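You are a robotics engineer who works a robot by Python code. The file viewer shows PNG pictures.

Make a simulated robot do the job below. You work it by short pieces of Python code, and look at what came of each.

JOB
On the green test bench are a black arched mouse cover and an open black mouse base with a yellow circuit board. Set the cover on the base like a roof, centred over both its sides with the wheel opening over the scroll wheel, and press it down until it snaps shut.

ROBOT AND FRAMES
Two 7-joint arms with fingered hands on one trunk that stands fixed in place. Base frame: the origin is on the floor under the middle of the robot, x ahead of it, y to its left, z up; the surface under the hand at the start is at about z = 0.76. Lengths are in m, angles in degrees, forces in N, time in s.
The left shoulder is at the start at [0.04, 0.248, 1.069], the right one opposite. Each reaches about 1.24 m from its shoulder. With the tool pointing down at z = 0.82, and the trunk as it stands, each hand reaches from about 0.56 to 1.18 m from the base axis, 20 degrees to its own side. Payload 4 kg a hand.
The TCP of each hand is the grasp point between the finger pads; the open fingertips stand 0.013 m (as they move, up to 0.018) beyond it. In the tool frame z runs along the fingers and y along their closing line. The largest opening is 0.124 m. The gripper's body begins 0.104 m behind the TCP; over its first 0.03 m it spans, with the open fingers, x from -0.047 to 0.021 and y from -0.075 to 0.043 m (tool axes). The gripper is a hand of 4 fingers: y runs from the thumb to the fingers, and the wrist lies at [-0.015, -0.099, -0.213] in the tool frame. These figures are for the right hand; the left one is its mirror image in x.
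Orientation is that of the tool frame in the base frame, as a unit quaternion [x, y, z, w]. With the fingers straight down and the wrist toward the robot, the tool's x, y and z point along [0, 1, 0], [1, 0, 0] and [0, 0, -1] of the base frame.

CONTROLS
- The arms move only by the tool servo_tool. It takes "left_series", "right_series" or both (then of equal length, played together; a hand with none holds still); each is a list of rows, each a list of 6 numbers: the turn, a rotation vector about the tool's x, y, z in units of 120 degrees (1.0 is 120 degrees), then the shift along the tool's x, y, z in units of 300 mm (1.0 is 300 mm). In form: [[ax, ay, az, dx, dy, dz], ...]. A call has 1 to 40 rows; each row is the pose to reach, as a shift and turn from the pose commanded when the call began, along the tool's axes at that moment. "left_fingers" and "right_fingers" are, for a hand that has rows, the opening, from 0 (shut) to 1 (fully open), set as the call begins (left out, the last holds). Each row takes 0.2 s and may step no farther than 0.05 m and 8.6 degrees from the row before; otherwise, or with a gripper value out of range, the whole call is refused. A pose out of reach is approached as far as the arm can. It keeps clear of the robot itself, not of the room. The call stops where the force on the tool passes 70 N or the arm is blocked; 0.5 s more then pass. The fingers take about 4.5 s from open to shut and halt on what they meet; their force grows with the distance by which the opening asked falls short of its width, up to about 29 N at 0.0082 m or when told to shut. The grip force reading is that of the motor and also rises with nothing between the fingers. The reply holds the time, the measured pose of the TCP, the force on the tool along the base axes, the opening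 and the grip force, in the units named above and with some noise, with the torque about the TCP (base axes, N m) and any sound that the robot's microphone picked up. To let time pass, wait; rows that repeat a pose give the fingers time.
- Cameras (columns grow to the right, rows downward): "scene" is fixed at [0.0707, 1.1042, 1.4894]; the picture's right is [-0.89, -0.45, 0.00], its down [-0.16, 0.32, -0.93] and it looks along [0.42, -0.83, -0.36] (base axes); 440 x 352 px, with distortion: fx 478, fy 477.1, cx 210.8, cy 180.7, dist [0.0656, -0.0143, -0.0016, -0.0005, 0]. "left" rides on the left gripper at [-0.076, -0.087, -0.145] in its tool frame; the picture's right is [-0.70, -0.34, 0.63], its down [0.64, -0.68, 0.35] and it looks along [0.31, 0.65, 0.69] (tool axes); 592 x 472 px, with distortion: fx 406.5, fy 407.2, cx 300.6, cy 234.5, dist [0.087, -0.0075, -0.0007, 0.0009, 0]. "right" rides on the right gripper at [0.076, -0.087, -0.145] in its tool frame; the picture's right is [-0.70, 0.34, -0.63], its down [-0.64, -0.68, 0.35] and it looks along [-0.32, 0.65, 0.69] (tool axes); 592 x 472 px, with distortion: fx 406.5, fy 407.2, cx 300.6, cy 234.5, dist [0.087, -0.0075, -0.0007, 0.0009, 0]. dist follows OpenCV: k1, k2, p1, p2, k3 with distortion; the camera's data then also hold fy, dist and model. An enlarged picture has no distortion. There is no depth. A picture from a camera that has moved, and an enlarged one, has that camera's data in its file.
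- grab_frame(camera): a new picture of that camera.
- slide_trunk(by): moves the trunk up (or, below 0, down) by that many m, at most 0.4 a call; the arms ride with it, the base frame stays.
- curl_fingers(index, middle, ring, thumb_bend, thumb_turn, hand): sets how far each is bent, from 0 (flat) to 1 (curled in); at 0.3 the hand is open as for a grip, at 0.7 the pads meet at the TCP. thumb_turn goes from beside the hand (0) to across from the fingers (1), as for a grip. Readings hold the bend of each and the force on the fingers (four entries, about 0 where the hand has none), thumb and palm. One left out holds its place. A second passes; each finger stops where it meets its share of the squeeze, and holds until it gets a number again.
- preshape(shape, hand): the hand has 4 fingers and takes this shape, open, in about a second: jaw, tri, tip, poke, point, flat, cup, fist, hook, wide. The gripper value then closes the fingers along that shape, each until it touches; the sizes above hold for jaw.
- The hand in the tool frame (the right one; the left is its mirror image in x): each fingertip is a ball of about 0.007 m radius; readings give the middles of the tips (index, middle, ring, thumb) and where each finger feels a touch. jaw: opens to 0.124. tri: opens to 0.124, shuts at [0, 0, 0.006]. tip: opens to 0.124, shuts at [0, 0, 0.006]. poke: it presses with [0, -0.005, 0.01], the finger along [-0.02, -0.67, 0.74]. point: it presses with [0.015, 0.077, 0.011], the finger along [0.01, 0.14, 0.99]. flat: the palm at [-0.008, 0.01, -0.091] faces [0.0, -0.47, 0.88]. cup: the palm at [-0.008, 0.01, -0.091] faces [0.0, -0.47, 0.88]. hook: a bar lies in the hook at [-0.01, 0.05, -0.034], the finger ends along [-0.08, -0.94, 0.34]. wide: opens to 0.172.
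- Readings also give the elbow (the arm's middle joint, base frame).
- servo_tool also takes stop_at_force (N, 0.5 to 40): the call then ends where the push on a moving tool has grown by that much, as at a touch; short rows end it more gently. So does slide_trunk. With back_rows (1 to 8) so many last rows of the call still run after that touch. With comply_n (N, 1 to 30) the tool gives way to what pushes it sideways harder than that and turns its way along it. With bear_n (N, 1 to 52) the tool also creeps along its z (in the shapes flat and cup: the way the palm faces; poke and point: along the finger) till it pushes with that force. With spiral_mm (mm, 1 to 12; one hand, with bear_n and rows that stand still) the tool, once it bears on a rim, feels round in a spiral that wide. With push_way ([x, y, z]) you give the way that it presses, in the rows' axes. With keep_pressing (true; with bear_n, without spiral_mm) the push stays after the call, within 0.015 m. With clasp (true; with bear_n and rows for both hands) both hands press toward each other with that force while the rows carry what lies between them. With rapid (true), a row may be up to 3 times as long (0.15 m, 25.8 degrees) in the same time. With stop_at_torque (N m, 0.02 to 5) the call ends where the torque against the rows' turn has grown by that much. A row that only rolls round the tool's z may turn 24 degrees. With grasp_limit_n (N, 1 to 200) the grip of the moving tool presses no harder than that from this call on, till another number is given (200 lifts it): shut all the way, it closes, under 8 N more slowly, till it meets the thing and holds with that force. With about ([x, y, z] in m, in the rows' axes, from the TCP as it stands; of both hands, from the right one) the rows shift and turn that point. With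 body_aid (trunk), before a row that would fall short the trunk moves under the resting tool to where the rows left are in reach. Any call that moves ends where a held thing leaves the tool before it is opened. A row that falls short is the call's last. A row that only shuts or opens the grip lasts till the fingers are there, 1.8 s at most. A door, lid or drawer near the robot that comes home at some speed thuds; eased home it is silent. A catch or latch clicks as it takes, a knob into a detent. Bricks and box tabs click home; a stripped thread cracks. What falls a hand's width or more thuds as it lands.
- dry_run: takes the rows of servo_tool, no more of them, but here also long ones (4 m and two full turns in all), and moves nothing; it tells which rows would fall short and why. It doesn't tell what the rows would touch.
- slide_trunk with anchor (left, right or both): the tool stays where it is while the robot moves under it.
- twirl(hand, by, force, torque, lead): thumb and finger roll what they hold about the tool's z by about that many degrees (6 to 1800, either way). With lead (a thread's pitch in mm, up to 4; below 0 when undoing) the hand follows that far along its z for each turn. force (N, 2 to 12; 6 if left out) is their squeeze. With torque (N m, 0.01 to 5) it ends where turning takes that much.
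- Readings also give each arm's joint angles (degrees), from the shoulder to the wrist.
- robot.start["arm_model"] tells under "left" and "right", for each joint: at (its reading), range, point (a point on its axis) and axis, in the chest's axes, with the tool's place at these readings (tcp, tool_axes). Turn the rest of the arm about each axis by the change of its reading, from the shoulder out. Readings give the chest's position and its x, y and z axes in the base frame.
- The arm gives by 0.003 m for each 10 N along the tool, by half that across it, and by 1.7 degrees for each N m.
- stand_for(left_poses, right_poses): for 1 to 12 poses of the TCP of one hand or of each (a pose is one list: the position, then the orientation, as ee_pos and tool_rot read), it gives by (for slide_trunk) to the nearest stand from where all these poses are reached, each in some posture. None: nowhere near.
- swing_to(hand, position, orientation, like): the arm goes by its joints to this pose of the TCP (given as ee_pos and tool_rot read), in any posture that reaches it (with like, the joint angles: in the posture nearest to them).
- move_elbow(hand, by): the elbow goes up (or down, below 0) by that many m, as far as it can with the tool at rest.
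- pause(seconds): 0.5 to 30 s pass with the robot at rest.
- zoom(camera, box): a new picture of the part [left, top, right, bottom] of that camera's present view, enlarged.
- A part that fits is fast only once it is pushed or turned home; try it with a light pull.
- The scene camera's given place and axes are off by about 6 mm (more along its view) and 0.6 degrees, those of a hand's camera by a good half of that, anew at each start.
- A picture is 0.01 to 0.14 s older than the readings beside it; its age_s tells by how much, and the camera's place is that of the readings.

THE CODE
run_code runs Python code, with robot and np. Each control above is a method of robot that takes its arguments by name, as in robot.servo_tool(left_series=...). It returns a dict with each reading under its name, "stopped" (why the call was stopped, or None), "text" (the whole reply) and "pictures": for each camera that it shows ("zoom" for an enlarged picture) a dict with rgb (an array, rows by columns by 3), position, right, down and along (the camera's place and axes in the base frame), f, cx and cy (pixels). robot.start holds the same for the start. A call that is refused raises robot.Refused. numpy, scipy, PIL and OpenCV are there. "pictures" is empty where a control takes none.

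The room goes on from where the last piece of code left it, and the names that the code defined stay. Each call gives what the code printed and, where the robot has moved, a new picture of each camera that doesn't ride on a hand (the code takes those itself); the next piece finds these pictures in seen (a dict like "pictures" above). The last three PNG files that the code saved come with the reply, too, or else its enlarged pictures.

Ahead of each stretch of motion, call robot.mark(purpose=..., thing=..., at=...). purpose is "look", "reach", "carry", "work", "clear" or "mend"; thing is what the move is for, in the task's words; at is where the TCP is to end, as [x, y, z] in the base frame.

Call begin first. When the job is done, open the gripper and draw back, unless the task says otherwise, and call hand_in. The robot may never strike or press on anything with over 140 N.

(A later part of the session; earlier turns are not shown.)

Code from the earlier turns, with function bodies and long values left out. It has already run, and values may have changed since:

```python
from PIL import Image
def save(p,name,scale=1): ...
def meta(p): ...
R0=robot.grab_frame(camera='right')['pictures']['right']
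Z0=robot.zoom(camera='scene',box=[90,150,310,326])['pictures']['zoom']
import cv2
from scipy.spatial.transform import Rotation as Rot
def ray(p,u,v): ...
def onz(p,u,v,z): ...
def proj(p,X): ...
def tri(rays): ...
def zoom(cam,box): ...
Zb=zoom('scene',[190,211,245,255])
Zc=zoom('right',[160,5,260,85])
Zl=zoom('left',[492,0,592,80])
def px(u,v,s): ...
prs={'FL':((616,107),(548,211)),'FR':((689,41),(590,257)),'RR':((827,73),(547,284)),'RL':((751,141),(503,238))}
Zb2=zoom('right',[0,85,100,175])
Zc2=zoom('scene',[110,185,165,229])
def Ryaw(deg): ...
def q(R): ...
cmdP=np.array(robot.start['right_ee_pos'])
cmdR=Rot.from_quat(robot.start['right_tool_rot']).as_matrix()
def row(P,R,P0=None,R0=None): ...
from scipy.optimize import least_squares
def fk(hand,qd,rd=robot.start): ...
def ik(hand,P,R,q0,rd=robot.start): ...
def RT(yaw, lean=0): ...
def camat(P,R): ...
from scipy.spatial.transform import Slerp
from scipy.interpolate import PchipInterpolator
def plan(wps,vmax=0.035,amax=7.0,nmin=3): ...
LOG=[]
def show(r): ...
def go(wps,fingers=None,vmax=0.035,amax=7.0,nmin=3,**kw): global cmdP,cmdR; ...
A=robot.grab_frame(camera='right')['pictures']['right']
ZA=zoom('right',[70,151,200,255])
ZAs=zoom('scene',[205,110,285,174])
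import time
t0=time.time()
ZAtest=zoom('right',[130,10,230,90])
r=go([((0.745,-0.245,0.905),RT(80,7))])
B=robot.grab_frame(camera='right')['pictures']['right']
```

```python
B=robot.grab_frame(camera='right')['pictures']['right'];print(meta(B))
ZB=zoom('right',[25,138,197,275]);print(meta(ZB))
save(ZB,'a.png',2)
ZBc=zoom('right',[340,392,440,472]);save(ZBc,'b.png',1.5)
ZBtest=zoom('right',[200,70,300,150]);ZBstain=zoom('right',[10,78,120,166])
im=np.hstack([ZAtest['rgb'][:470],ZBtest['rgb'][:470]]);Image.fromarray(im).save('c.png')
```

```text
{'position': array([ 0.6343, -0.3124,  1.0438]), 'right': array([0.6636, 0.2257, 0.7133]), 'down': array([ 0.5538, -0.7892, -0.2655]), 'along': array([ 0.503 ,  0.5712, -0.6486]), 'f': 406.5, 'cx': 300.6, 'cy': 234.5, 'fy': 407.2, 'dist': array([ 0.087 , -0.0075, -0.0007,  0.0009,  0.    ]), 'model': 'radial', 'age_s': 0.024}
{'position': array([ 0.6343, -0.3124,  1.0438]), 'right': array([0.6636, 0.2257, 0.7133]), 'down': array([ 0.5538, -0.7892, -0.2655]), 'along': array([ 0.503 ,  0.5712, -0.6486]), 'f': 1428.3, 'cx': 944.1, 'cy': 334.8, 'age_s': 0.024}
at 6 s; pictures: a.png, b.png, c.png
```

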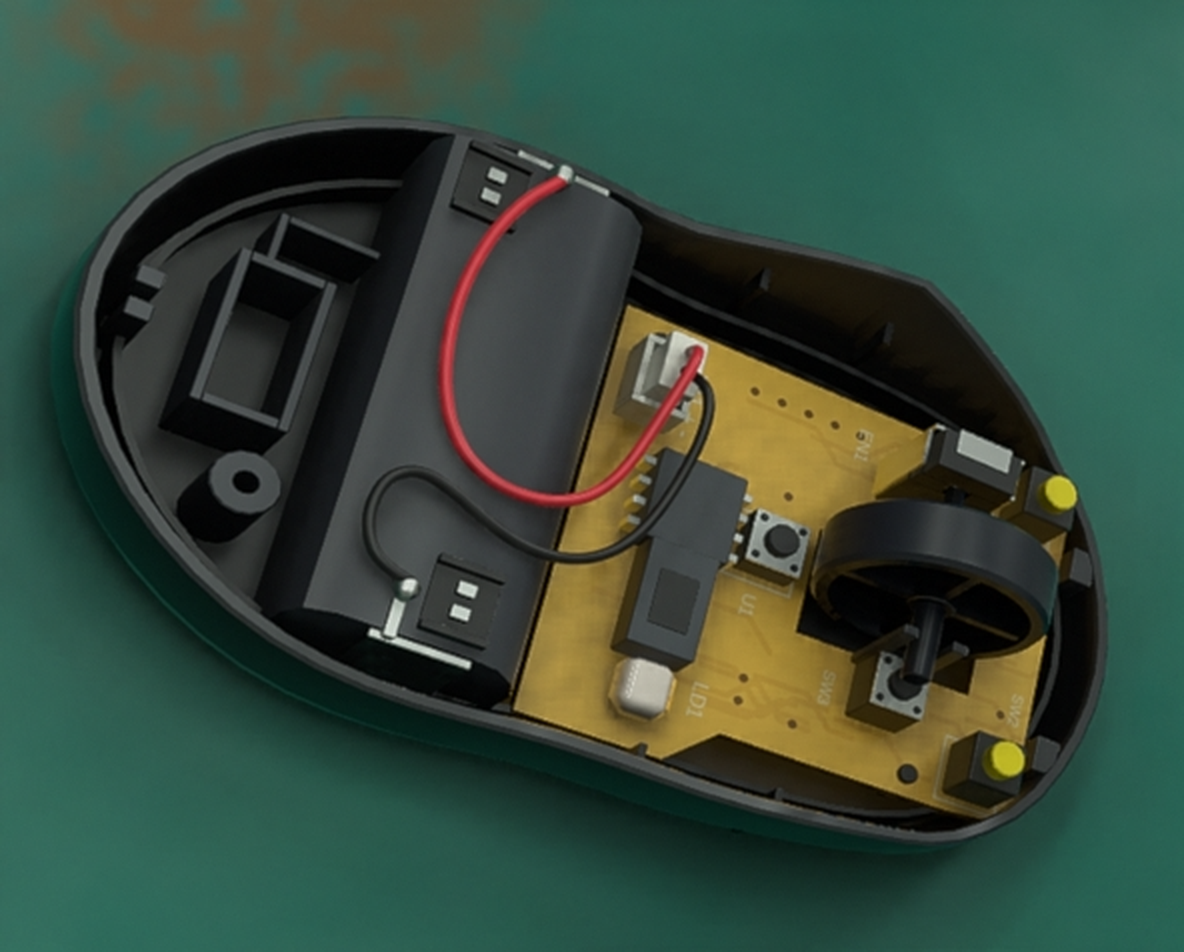

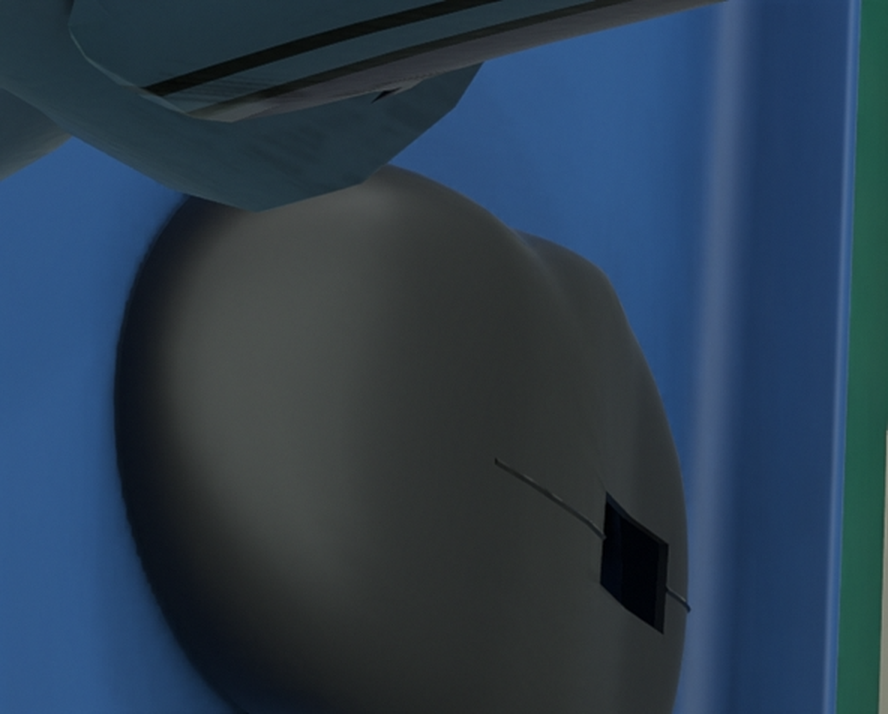

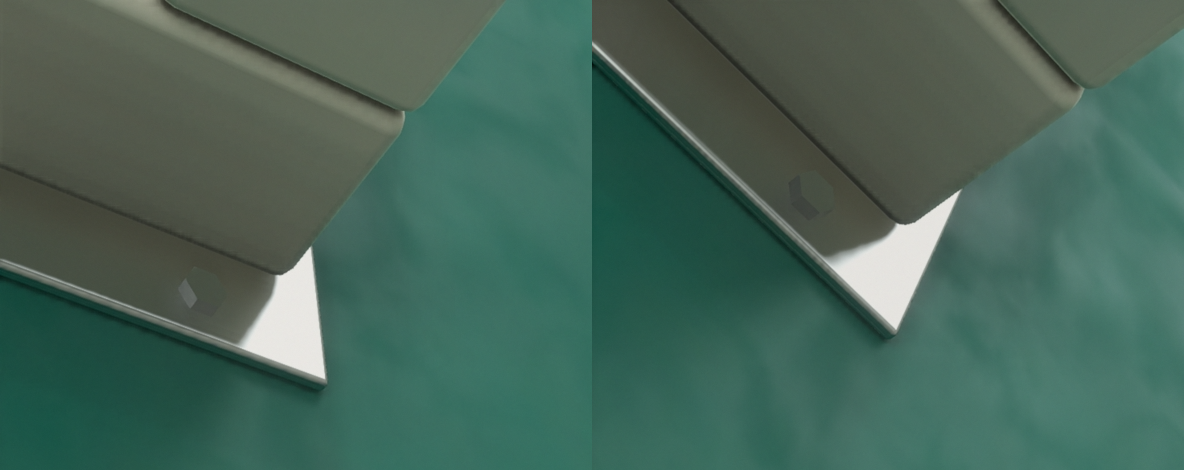

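```python
OBS=[] # (pic, cam, station, name, u, v, sigma px)
def add(p,cam,st,s,d,sig=0.7):
    for k,(u,v) in d.items(): OBS.append((p,cam,st,k,*px(u,v,s),sig))
add(ZA,'right','A',2,dict(yL=(981,282),yR=(1079,568),post=(337,670),pL1=(361,262),pL2=(369,287),pR1=(584,672),pR2=(591,696),peakL=(768,143),dpi=(779,466),v1=(661,328),v4=(745,320),vC=(748,415),vR1=(813,610),vR2=(821,633),vR3=(877,630),vS=(1036,520),dot=(993,621),sL=(412,225),sR=(541,698),rcL=(142,524),rcR=(151,560),fcR=(1090,537),fcL=(1028,338)))
add(ZB,'right','B',2,dict(yL=(1058,492),yR=(1006,759),post=(245,483),pL1=(497,175),pL2=(491,195),pR1=(466,590),pR2=(460,612),peakL=(925,279),dpi=(783,540),v1=(755,391),v4=(835,425),vC=(788,497),vR1=(743,678),vR2=(738,700),vR3=(792,723),vS=(1000,715),dot=(907,773),sL=(566,174),sR=(407,587),rcL=(152,277),rcR=(139,308),fcR=(1044,752),fcL=(1079,569)))
add(Zb,'scene','S',2,dict(yL=(228,346),post=(612,333),peakL=(312,373),dpi=(372,340),sL=(499,378),sR=(558,279)),1.0)
add(Zb2,'right','R0',1.5,dict(yR=(148,263),vR1=(5,435),vR2=(28,447),vR3=(59,414),vS=(76,247),dot=(127,344),fcR=(130,227)))
add(ZAtest,'right','A',1,dict(plate=(326,382)),1);add(ZBtest,'right','B',1,dict(plate=(303,332)),1)
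add(Zl,'left','L0',1.5,{k:v[0] for k,v in prs.items()},1);add(Zc,'right','R0',1.5,{**{k:v[1] for k,v in prs.items()},'gE':(451,311)},1)
add(ZBc,'right','B',1.5,dict(RL=(607,490),FL=(668,544),FR=(664,634),RR=(600,582),gE=(496,460)),1)
add(Zc2,'scene','S',2,dict(FL=(345,311),FR=(365,295),RR=(446,293),RL=(428,309)),1.5)
add(R0,'right','R0',1.5,dict(c1=(148,386),c2=(303,483),c3=(252,583),c4=(66,486)),0.7)
add(A,'right','A',1.5,dict(c1=(190,563)),0.7)
add(Z0,'scene','S',2,dict(c1=(596,279),c2=(641,224),c3=(719,236),c4=(678,294)),0.7)
def Mof(p):
    M=np.stack([p['right'],p['down'],p['along']],1);U,_,Vt=np.linalg.svd(M);return U@Vt
def corr(p,e):
    c=dict(p);M=Mof(p);c['position']=np.array(p['position'])+M@e[:3]
    c['right'],c['down'],c['along']=(M@Rot.from_rotvec(e[3:]).as_matrix()).T;return c
def BA(verbose=True,sp=0.0002,sa=0.02):
    global PT,CE,SE
    names=sorted({o[3] for o in OBS if len({x[2] for x in OBS if x[3]==o[3]})>1});sts=sorted({o[2] for o in OBS});cams=['right','left','scene']
    X0=np.array([tri([ray(o[0],o[4],o[5]) for o in OBS if o[3]==n])[0] for n in names])
    groups={}
    for o in OBS:
        if o[3] in names: groups.setdefault(id(o[0]),[]).append(o)
    pri={'right':[.002]*3+[np.radians(.22)]*3,'left':[.002]*3+[np.radians(.22)]*3,'scene':[.004,.004,.008]+[np.radians(.4)]*3}
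    ps=np.array([sp]*3+[np.radians(sa)]*3)
    def un(x):
        ce={c:x[6*i:6*i+6]*pri[c] for i,c in enumerate(cams)};se={s:x[18+6*i:24+6*i]*ps for i,s in enumerate(sts)}
        return ce,se,X0+x[18+6*len(sts):].reshape(-1,3)*1e-3
    def f(x):
        ce,se,X=un(x);out=[x[:18+6*len(sts)]]
        for g in groups.values():
            c=corr(g[0][0],ce[g[0][1]]+se[g[0][2]])
            out.append(((proj(c,X[[names.index(o[3]) for o in g]])-np.array([o[4:6] for o in g]))/np.array([[o[6]] for o in g])).ravel())
        return np.concatenate(out)
    s=least_squares(f,np.zeros(18+6*len(sts)+X0.size),loss='soft_l1',f_scale=2)
    CE,SE,X=un(s.x);PT=dict(zip(names,X))
    cov=np.linalg.inv(s.jac.T@s.jac);sd=np.sqrt(np.diag(cov))
    if verbose:
        print('rms',np.sqrt(np.mean(s.fun**2)))
        for i,c in enumerate(cams): print(c,(CE[c][:3]*1e3).round(1),np.degrees(CE[c][3:]).round(2),'sd',(sd[6*i:6*i+3]*pri[c][:3]*1e3).round(1),np.degrees(sd[6*i+3:6*i+6]*pri[c][3:]).round(2))
        for k in sts: print(k,(SE[k][:3]*1e3).round(2),np.degrees(SE[k][3:]).round(3))
        for n in names: print(n,PT[n].round(4),end='; ')
BA()
for a,b in [('yL','yR'),('pL1','pR2'),('pL2','pR1'),('fcL','fcR'),('rcL','rcR'),('FL','FR'),('RL','RR')]:
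    d=PT[a]-PT[b];print('\n',a,b,((PT[a]+PT[b])/2).round(4),np.degrees(np.arctan2(d[1],d[0]))-90,np.linalg.norm(d),d[2],end='')
```

```text
rms 0.523820331979602
right [1.1 0.5 2. ] [0.07 0.16 0.04] sd [1.5 0.8 1.5] [0.1  0.14 0.11]
left [-0.7 -1.5 -0.5] [ 0.18 -0.06 -0.16] sd [1.7 1.8 1.9] [0.2  0.18 0.21]
scene [ 0.7 -1.5  1.2] [ 0.28 -0.14 -0.07] sd [3.4 3.7 6.2] [0.14 0.13 0.21]
A [0.57 0.01 0.05] [0.001 0.03  0.004]
B [-0.31 -0.06  0.05] [ 0.01  -0.02  -0.008]
L0 [-0.01 -0.01 -0.01] [ 0.001 -0.    -0.001]
R0 [-0.07  0.05 -0.08] [-0.01  -0.005  0.004]
S [ 0. -0.  0.] [ 0.001 -0.    -0.   ]
FL [ 1.0659 -0.214   0.7835]; FR [ 1.0661 -0.2237  0.7835]; RL [ 1.0434 -0.214   0.7889]; RR [ 1.0437 -0.2236  0.7887]; c1 [ 0.6711 -0.3029  0.7684]; c2 [ 0.6789 -0.4269  0.7709]; c3 [ 0.6043 -0.4323  0.7718]; c4 [ 0.5959 -0.3081  0.768 ]; dot [ 0.7247 -0.1716  0.7731]; dpi [ 0.7009 -0.1591  0.777 ]; fcL [ 0.7309 -0.1395  0.7746]; fcR [ 0.7363 -0.1616  0.775 ]; gE [ 1.0146 -0.2186  0.7927]; pL1 [ 0.6593 -0.1473  0.7837]; pL2 [ 0.6599 -0.1497  0.7839]; pR1 [ 0.6774 -0.1853  0.7836]; pR2 [ 0.678  -0.1875  0.7835]; peakL [ 0.6985 -0.1277  0.7846]; plate [7.511e-01 2.000e-04 7.688e-01]; post [ 0.6582 -0.1845  0.7768]; rcL [ 0.6424 -0.1723  0.7764]; rcR [ 0.6432 -0.1754  0.7762]; sL [ 0.6641 -0.1428  0.7839]; sR [ 0.673  -0.1885  0.7844]; v1 [ 0.6919 -0.1439  0.7728]; v4 [ 0.7006 -0.1416  0.7729]; vC [ 0.7003 -0.152   0.7726]; vR1 [ 0.7054 -0.1723  0.7728]; vR2 [ 0.706  -0.1747  0.7728]; vR3 [ 0.7119 -0.1737  0.7729]; vS [ 0.7309 -0.1595  0.7728]; yL [ 0.7228 -0.137   0.7806]; yR [ 0.731  -0.1677  0.7802]; 
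 yL yR [ 0.7269 -0.1523  0.7804] 14.980158271287465 0.03180682668410074 0.00037892342986256544
 pL1 pR2 [ 0.6687 -0.1674  0.7836] 24.91194605172079 0.0442851751205078 0.00021757767946184448
 pL2 pR1 [ 0.6686 -0.1675  0.7837] 26.165541137865134 0.039665525485101535 0.0002670001724343063
 fcL fcR [ 0.7336 -0.1506  0.7748] 13.621419453176117 0.022713973184349548 -0.00036611449622570014
 rcL rcR [ 0.6428 -0.1738  0.7763] 12.861326735808234 0.0032595772727392843 0.00021216013275526802
 FL FR [ 1.066  -0.2188  0.7835] 0.9036703036457538 0.00969506600000543 6.673827545600197e-05
 RL RR [ 1.0436 -0.2188  0.7888] 1.6417157632294561 0.009640330407812873 0.0002269513519049804
at 6 s; pictures: none, as the robot has not moved
```

```python
from PIL import ImageDraw
im=Image.fromarray(B['rgb']).resize((888,708));d=ImageDraw.Draw(im)
th=np.linspace(0,2*np.pi,40)
out=np.c_[1.03+0.05*np.sign(np.cos(th))*abs(np.cos(th))**.7,-0.219+0.029*np.sign(np.sin(th))*abs(np.sin(th))**.7,0*th+0.77]
for P,col in [((0.99,-0.219,0.86),'red'),((1.015,-0.219,0.86),'yellow'),((1.015,-0.219,0.83),'cyan')]:
    c=camat(P,RT(90,9))
    d.line([tuple(x*1.5) for x in proj(c,out)],fill=col)
    d.line([tuple(x*1.5) for x in proj(c,[PT[k] for k in ('FL','FR','RR','RL','FL')])],fill=col)
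im.save('a.png')
print(robot.dry_run(right_series=plan([((1.015,-0.219,0.86),RT(90,9))]))['text'][:100])
```

```text
every row is in reach
right fingertips at the last pose, as now bent (base frame): [[1.006, -0.166,
at 6 s; pictures: scene, a.png
```

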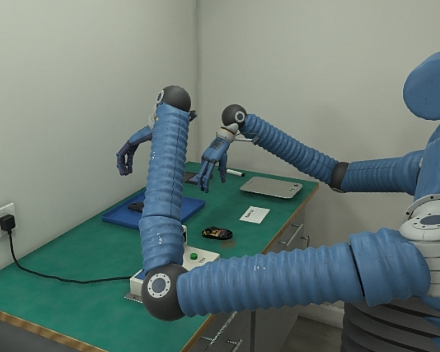

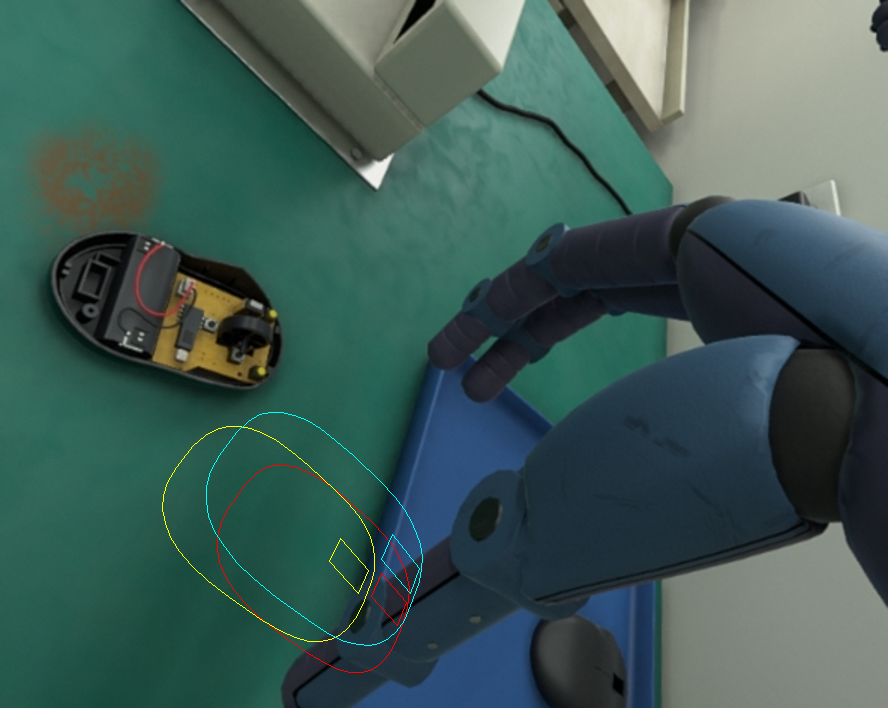

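```python
r=go([((0.93,-0.222,0.89),RT(90,9)),((1.016,-0.219,0.865),RT(90,9))])
C=robot.grab_frame(camera='right')['pictures']['right'];save(C,'a.png',1.5);print(meta(C))
ZC=zoom('right',[70,262,295,442]);save(ZC,'b.png',2)
```

```text
stopped None
  clock 8.5
  right_ee_pos [1.0159, -0.2184, 0.869]
  right_wrist_force [-0.4, -0.3, -0.6]
  right_ft_torque [0.0, 0.01, 0.0]
  right_grip_width 0.0896
  right_grasp_force 0.1
  right_finger forces [0.0, 0.0, 0.0, 0.0, 0.0, 0.1]
  right_fingertips [[0.0083, 0.0519, 0.0046], [-0.0093, 0.0515, 0.0046], [-0.0245, -0.0104, -0.0664], [0.0004, -0.0536, 0.0058]]
  right_joint angles [84.2, 19.3, -43.1, 44.5, 82.9, -88.9, -75.2]
  right_elbow [0.5291, -0.3962, 0.9726]
  err mm [-0.1  0.6  4. ] deg [-0.   -0.06  0.  ]
{'position': array([ 0.9184, -0.3047,  1.0013]), 'right': array([0.5876, 0.336 , 0.7361]), 'down': array([ 0.6917, -0.6805, -0.2415]), 'along': array([ 0.4198,  0.6511, -0.6323]), 'f': 406.5, 'cx': 300.6, 'cy': 234.5, 'fy': 407.2, 'dist': array([ 0.087 , -0.0075, -0.0007,  0.0009,  0.    ]), 'model': 'radial', 'age_s': 0.05}
at 8 s; pictures: scene, a.png, b.png
```

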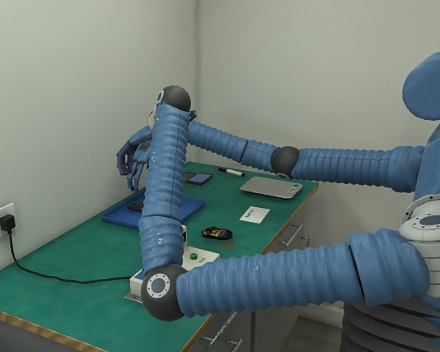

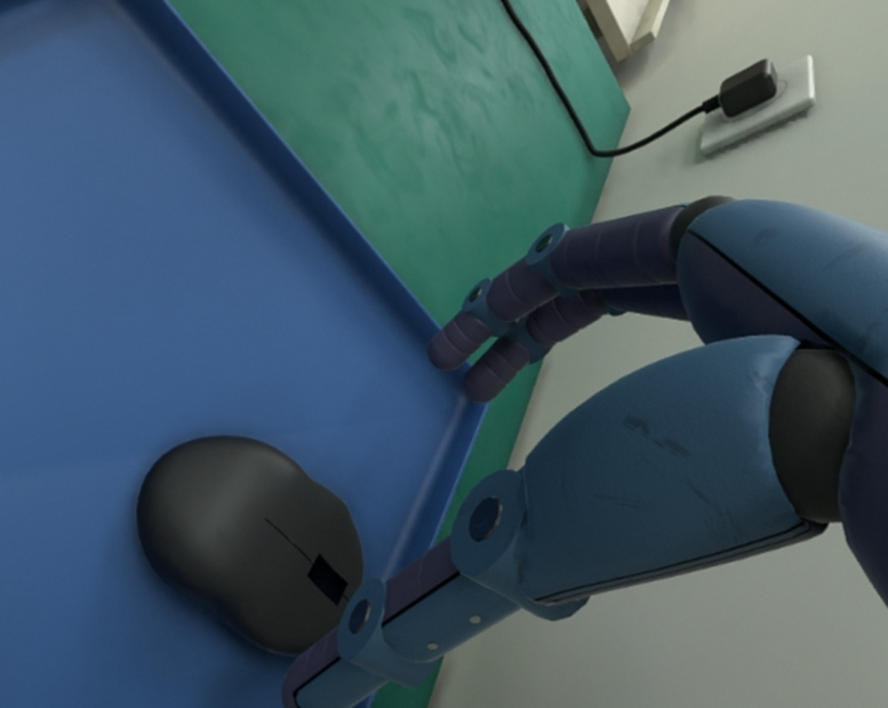

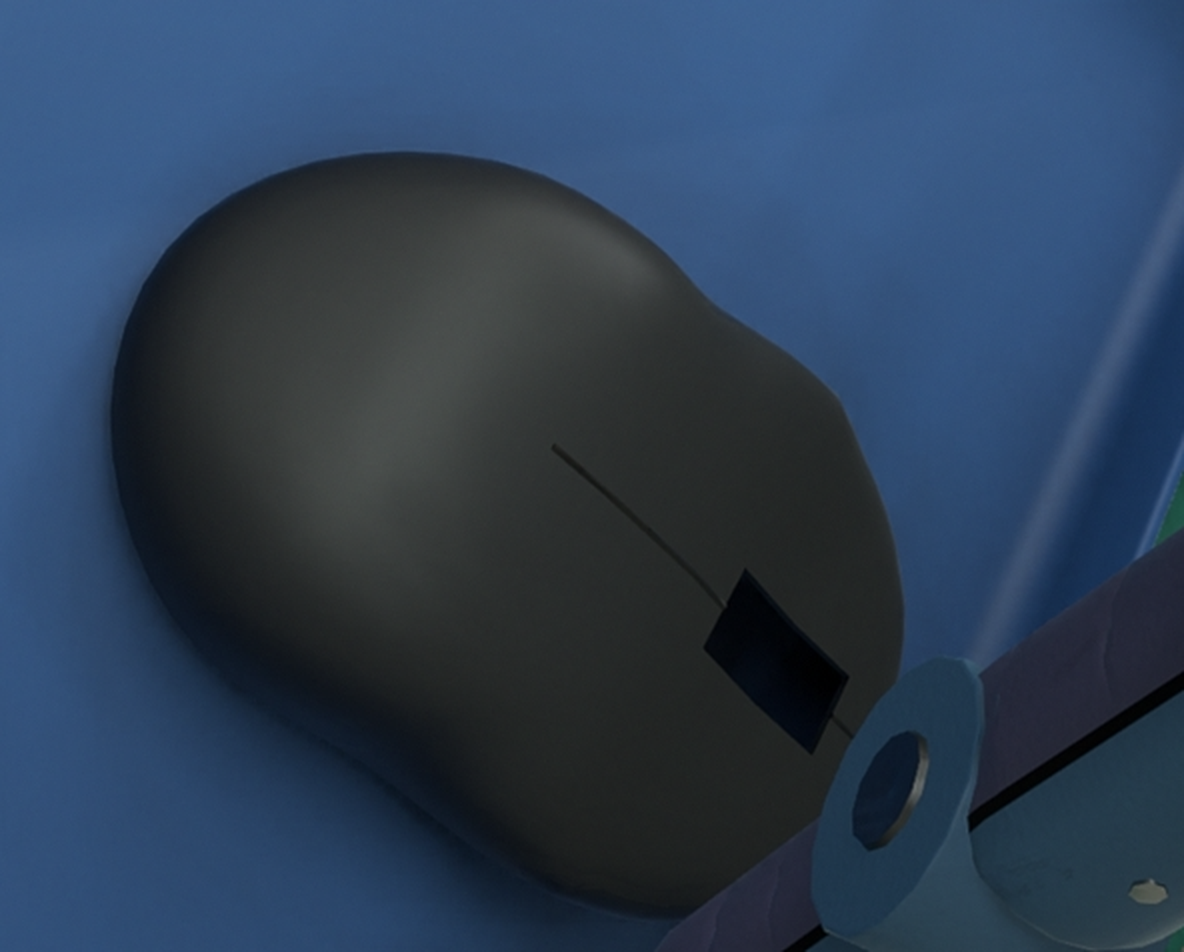

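```python
add(ZC,'right','C',2,dict(RL=(746,568),FL=(850,678),FR=(811,755),RR=(703,647),gE=(554,446)),0.7)
BA()
def cc(p,cam,st=None): return corr(p,CE[cam]+(SE[st] if st in SE else 0))
def gam(p,g=0.55): return (255*(np.asarray(p['rgb'])/255.)**g).astype(np.uint8)
# top view of the base from A and B at rim height
def ortho(c,cen,yaw,z,W=0.06,Hh=0.04,res=0.0001,g=0.55):
    xs=np.arange(-W,W,res);ys=np.arange(Hh,-Hh,-res);X,Y=np.meshgrid(xs,ys);a=np.radians(yaw)
    P=np.c_[cen[0]+X.ravel()*np.cos(a)-Y.ravel()*np.sin(a),cen[1]+X.ravel()*np.sin(a)+Y.ravel()*np.cos(a),np.full(X.size,z)]
    uv=proj(c,P).astype(np.float32).reshape(*X.shape,2)
    im=cv2.remap(gam(c,g),uv[...,0],uv[...,1],cv2.INTER_CUBIC)
    for i in range(0,im.shape[1],100): im[::4,i]=(255,255,255)
    for i in range(0,im.shape[0],100): im[i,::4]=(255,255,255)
    return im
Image.fromarray(ortho(cc(ZA,'right','A'),(0.688,-0.162),14.3,0.777)).save('a.png')
Image.fromarray(ortho(cc(Zb,'scene','S'),(0.688,-0.162),14.3,0.777)).save('b.png')
Image.fromarray(gam(ZC)).resize((1184,952),Image.LANCZOS).save('c.png')
```

```text
rms 0.5584014843802056
right [-0.3  1.8  1.7] [0.02 0.35 0.25] sd [1.4 0.7 1.5] [0.05 0.13 0.06]
left [-1.8 -1.5 -0.6] [ 0.22 -0.19 -0.21] sd [1.9 1.8 1.8] [0.2  0.19 0.22]
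scene [  0.8  -3.  -13.3] [ 0.2  -0.2  -0.17] sd [3.2 3.8 4.4] [0.14 0.12 0.22]
A [ 0.57 -0.05  0.02] [0.006 0.029 0.006]
B [-0.22  0.07  0.06] [-0.002 -0.015 -0.009]
C [-0.08 -0.07  0.02] [ 0.004 -0.004  0.001]
L0 [-0.02 -0.01 -0.01] [ 0.002 -0.001 -0.002]
R0 [-0.06  0.06 -0.09] [-0.007 -0.004  0.003]
S [ 0.   -0.01 -0.01] [ 0. -0. -0.]
FL [ 1.0723 -0.2153  0.7795]; FR [ 1.0722 -0.2251  0.7795]; RL [ 1.0492 -0.2152  0.7851]; RR [ 1.0493 -0.225   0.7849]; c1 [ 0.6713 -0.3036  0.766 ]; c2 [ 0.6788 -0.428   0.7688]; c3 [ 0.6035 -0.4328  0.7703]; c4 [ 0.5957 -0.3084  0.7662]; dot [ 0.7258 -0.1718  0.7707]; dpi [ 0.702  -0.1591  0.7745]; fcL [ 0.7322 -0.1396  0.7723]; fcR [ 0.7375 -0.1618  0.7726]; gE [ 1.0189 -0.22    0.7896]; pL1 [ 0.6601 -0.1472  0.7814]; pL2 [ 0.6607 -0.1496  0.7816]; pR1 [ 0.6781 -0.1855  0.7812]; pR2 [ 0.6787 -0.1877  0.781 ]; peakL [ 0.6996 -0.1275  0.7822]; plate [7.530e-01 7.000e-04 7.671e-01]; post [ 0.6588 -0.1846  0.7744]; rcL [ 0.643  -0.1722  0.7741]; rcR [ 0.6437 -0.1754  0.7738]; sL [ 0.6649 -0.1427  0.7816]; sR [ 0.6737 -0.1887  0.782 ]; v1 [ 0.6929 -0.1438  0.7705]; v4 [ 0.7017 -0.1416  0.7705]; vC [ 0.7013 -0.152   0.7703]; vR1 [ 0.7064 -0.1725  0.7704]; vR2 [ 0.707  -0.1749  0.7704]; vR3 [ 0.7129 -0.1739  0.7705]; vS [ 0.7321 -0.1598  0.7704]; yL [ 0.7241 -0.1368  0.778 ]; yR [ 0.7322 -0.1679  0.7778];
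at 8 s; pictures: a.png, b.png, c.png
```

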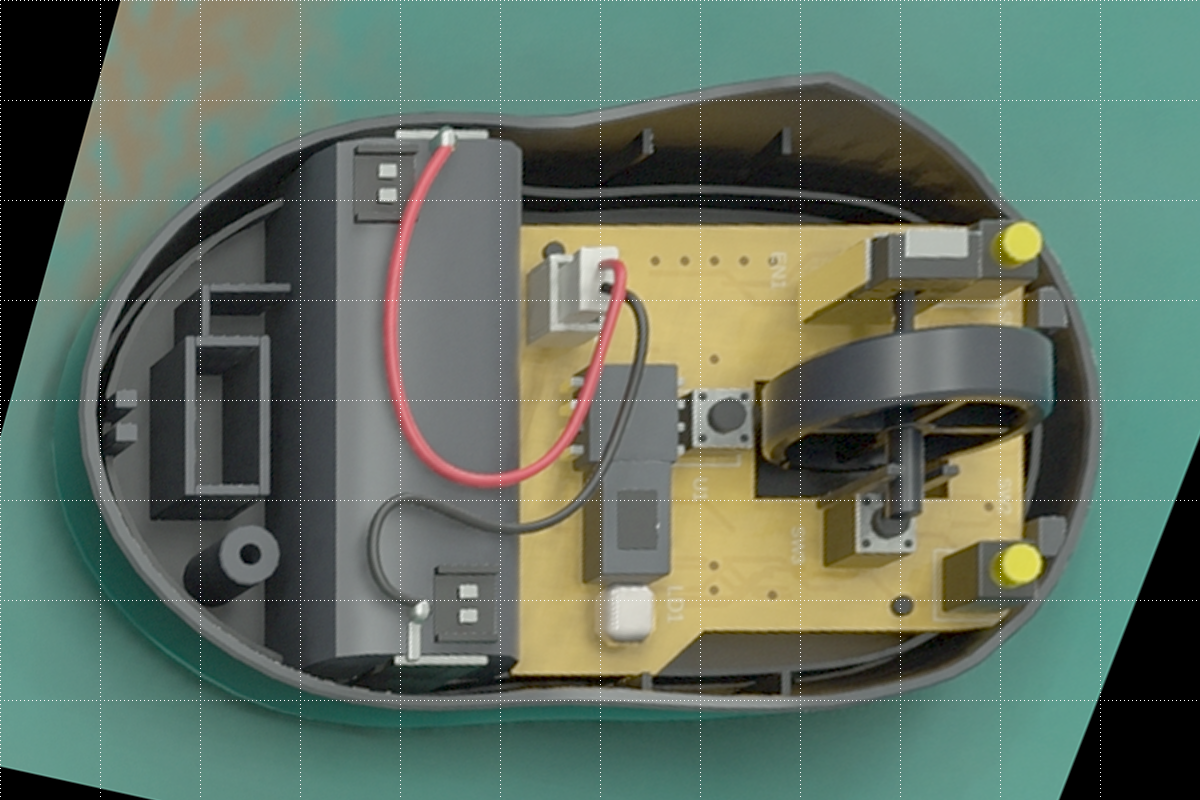

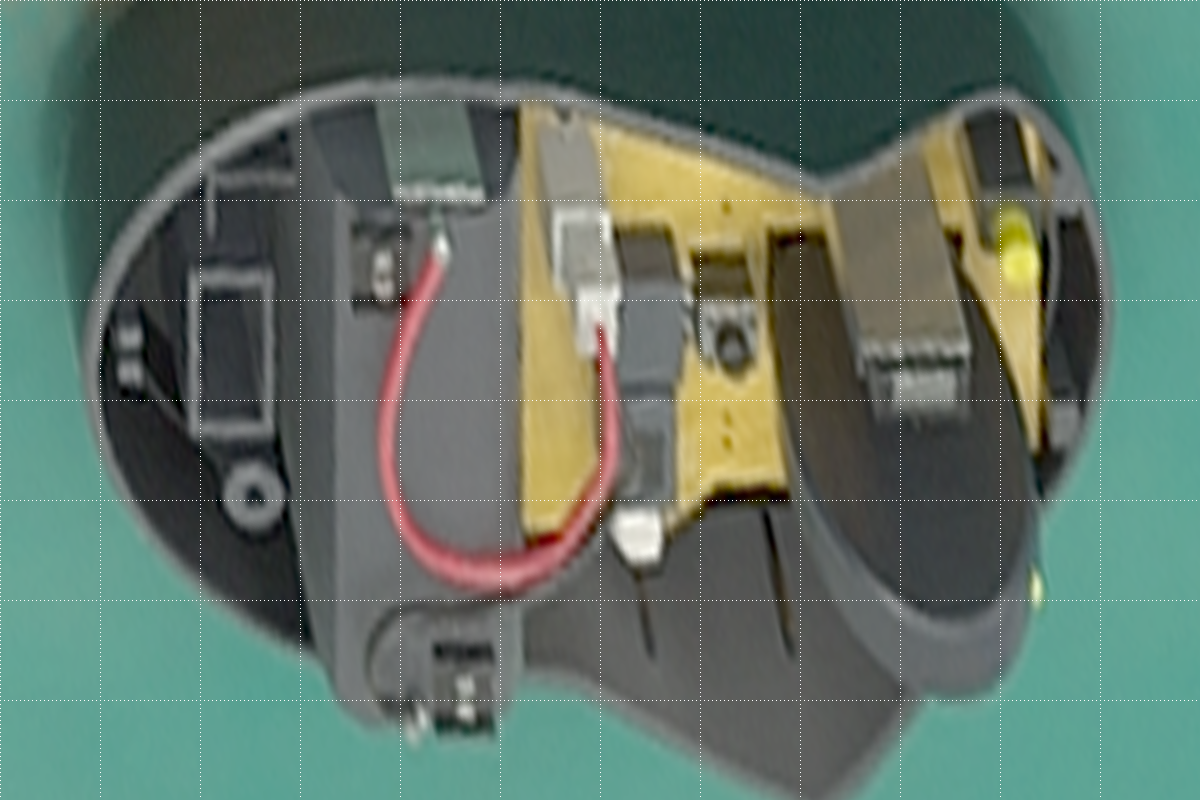

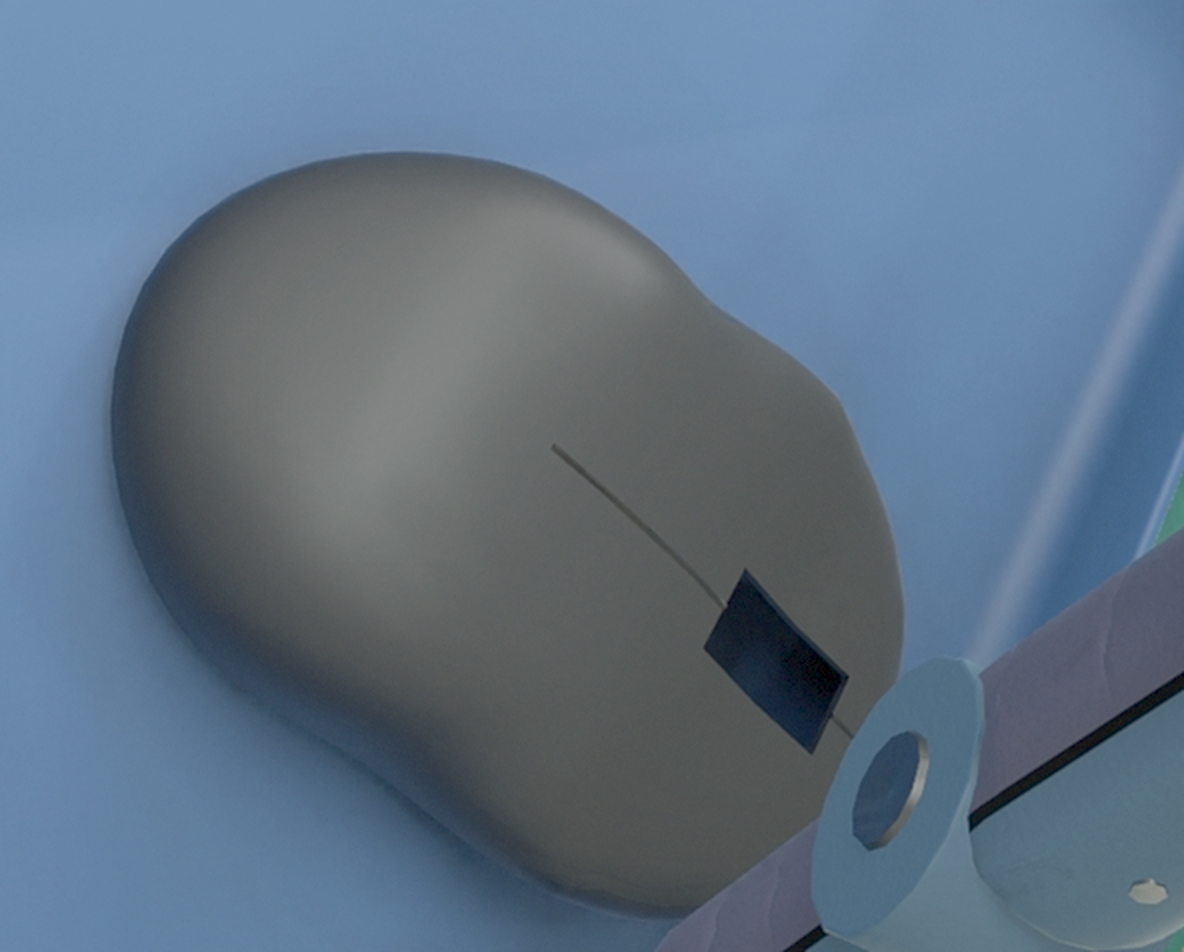

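```python
FLAT=[(['c1','c2','c3','c4'],0.0003),(['v1','v4','vC','vR1','vR2','vR3','vS'],0.00005),(['yL','yR'],0.00005),(['pL1','pL2','pR1','pR2'],0.00005),(['FL','FR'],0.00005),(['RL','RR'],0.00005)]
def BA(verbose=True,sp=0.0005,sa=0.06):
    global PT,CE,SE
    names=sorted({o[3] for o in OBS if len({x[2] for x in OBS if x[3]==o[3]})>1});sts=sorted({o[2] for o in OBS});cams=['right','left','scene']
    X0=np.array([tri([ray(o[0],o[4],o[5]) for o in OBS if o[3]==n])[0] for n in names])
    groups={}
    for o in OBS:
        if o[3] in names: groups.setdefault(id(o[0]),[]).append(o)
    pri={'right':[.002]*3+[np.radians(.22)]*3,'left':[.002]*3+[np.radians(.22)]*3,'scene':[.004,.004,.008]+[np.radians(.4)]*3}
    ps=np.array([sp]*3+[np.radians(sa)]*3)
    def un(x):
        ce={c:x[6*i:6*i+6]*pri[c] for i,c in enumerate(cams)};se={s:x[18+6*i:24+6*i]*ps for i,s in enumerate(sts)}
        return ce,se,X0+x[18+6*len(sts):].reshape(-1,3)*1e-3
    def f(x):
        ce,se,X=un(x);out=[x[:18+6*len(sts)]]
        for g in groups.values():
            c=corr(g[0][0],ce[g[0][1]]+se[g[0][2]])
            out.append(((proj(c,X[[names.index(o[3]) for o in g]])-np.array([o[4:6] for o in g]))/np.array([[o[6]] for o in g])).ravel())
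        for ns,sg in FLAT:
            z=X[[names.index(n) for n in ns],2];out.append((z-z.mean())/sg)
        return np.concatenate(out)
    s=least_squares(f,np.zeros(18+6*len(sts)+X0.size),loss='soft_l1',f_scale=3)
    CE,SE,X=un(s.x);PT=dict(zip(names,X))
    cov=np.linalg.inv(s.jac.T@s.jac);sd=np.sqrt(np.diag(cov))
    if verbose:
        print('chi2',np.sum(s.fun**2),len(s.fun)-len(s.x))
        for i,c in enumerate(cams): print(c,(CE[c][:3]*1e3).round(1),np.degrees(CE[c][3:]).round(2),'sd',(sd[6*i:6*i+3]*pri[c][:3]*1e3).round(1),np.degrees(sd[6*i+3:6*i+6]*pri[c][3:]).round(2))
        for k in sts: print(k,(SE[k][:3]*1e3).round(2),np.degrees(SE[k][3:]).round(3))
        for n in ('FL','FR','RL','RR','gE','c1','plate','yL','yR','v1','post'): print(n,PT[n].round(4),sd[18+6*len(sts):].reshape(-1,3)[names.index(n)].round(1))
BA()
# fingertips against the hand camera
rr=LOG[-1];Rm=Rot.from_quat(rr['right_tool_rot']).as_matrix()
for p,rr_ in ((R0,robot.start),(A,LOG[0]),(B,LOG[1]),(C,LOG[2])):
    Rm=Rot.from_quat(rr_['right_tool_rot']).as_matrix();print((Rm.T@(p['position']-np.array(rr_['right_ee_pos']))).round(4),(Rm.T@p['along']).round(4),(Rm.T@p['right']).round(4))
def contour(score,thr,seed,up=4,blur=0.8):
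    s=cv2.resize(cv2.GaussianBlur(score.astype(np.float32),(0,0),blur),None,fx=up,fy=up,interpolation=cv2.INTER_CUBIC)
    m=(s>thr).astype(np.uint8);m=cv2.morphologyEx(m,cv2.MORPH_OPEN,np.ones((5,5),np.uint8))
    cs,_=cv2.findContours(m,cv2.RETR_EXTERNAL,cv2.CHAIN_APPROX_NONE)
    c=[c for c in cs if cv2.pointPolygonTest(c,(seed[0]*up,seed[1]*up),False)>0][0][:,0].astype(float)
    return (c+0.5)/up-0.5
def draw(p,pts_list,name=None,s=2,g=0.6):
    im=Image.fromarray(gam(p,g));im=im.resize((int(im.width*s),int(im.height*s)),Image.LANCZOS);d=ImageDraw.Draw(im)
    for pts,col in pts_list:
        for u,v in pts:
            x,y=(u+.5)*s-.5,(v+.5)*s-.5;d.rectangle([x-.5,y-.5,x+.5,y+.5],fill=col)
    if name: im.save(name)
    return im
def grn(p):
    a=np.asarray(p['rgb']).astype(float);return a[...,0]-0.68*a[...,1]
cA=contour(grn(ZA),0,(300,240));cB=contour(grn(ZB),0,(300,240))
draw(ZA,[(cA[::12],'red')],'a.png');draw(ZB,[(cB[::12],'red')],'b.png')
```

```text
chi2 62.00462979314513 108
right [-0.4  1.5  2.4] [-0.01  0.28  0.21] sd [1.4 0.9 1.5] [0.09 0.14 0.1 ]
left [-1.4 -1.2 -0.6] [ 0.18 -0.14 -0.17] sd [1.7 1.7 1.8] [0.19 0.18 0.2 ]
scene [ 0.8 -3.3 -7.5] [ 0.13 -0.18  0.11] sd [3.3 3.7 5. ] [0.15 0.13 0.23]
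A [ 0.61  0.05 -0.08] [0.004 0.059 0.01 ]
B [-0.13  0.29  0.47] [-0.016 -0.016 -0.029]
C [-0.49 -0.31  0.08] [ 0.026 -0.032  0.011]
L0 [-0.09 -0.07 -0.04] [ 0.013 -0.01  -0.012]
R0 [ 0.01  0.06 -0.32] [-0.014  0.012  0.022]
S [ 0.01 -0.05 -0.03] [ 0.003 -0.004  0.002]
FL [ 1.071  -0.2152  0.7796] [1.5 1.1 2.5]
FR [ 1.071  -0.225   0.7796] [1.5 1.1 2.5]
RL [ 1.0481 -0.2151  0.785 ] [1.4 1.1 2.4]
RR [ 1.0481 -0.2248  0.785 ] [1.4 1.1 2.4]
gE [ 1.0179 -0.2198  0.7896] [1.2 1.  2.3]
c1 [ 0.6718 -0.3034  0.7647] [1.1 0.8 3. ]
plate [0.7535 0.0016 0.7655] [1.  1.6 2.6]
yL [ 0.7245 -0.1364  0.7769] [0.8 0.8 2.3]
yR [ 0.7325 -0.1676  0.7769] [0.8 0.7 2.3]
v1 [ 0.6933 -0.1433  0.7692] [0.7 0.8 2.4]
post [ 0.6592 -0.1841  0.773 ] [0.7 0.7 2.4]
[ 0.0764 -0.0879 -0.1462] [-0.3142  0.6501  0.6919] [-0.6972  0.3366 -0.633 ]
[ 0.078  -0.087  -0.1464] [-0.3127  0.6492  0.6934] [-0.6958  0.3403 -0.6324]
[ 0.0779 -0.0847 -0.1483] [-0.3164  0.648   0.6928] [-0.6982  0.3354 -0.6326]
[ 0.0754 -0.0863 -0.146 ] [-0.315   0.6511  0.6905] [-0.6962  0.336  -0.6344]
at 8 s; pictures: a.png, b.png
```

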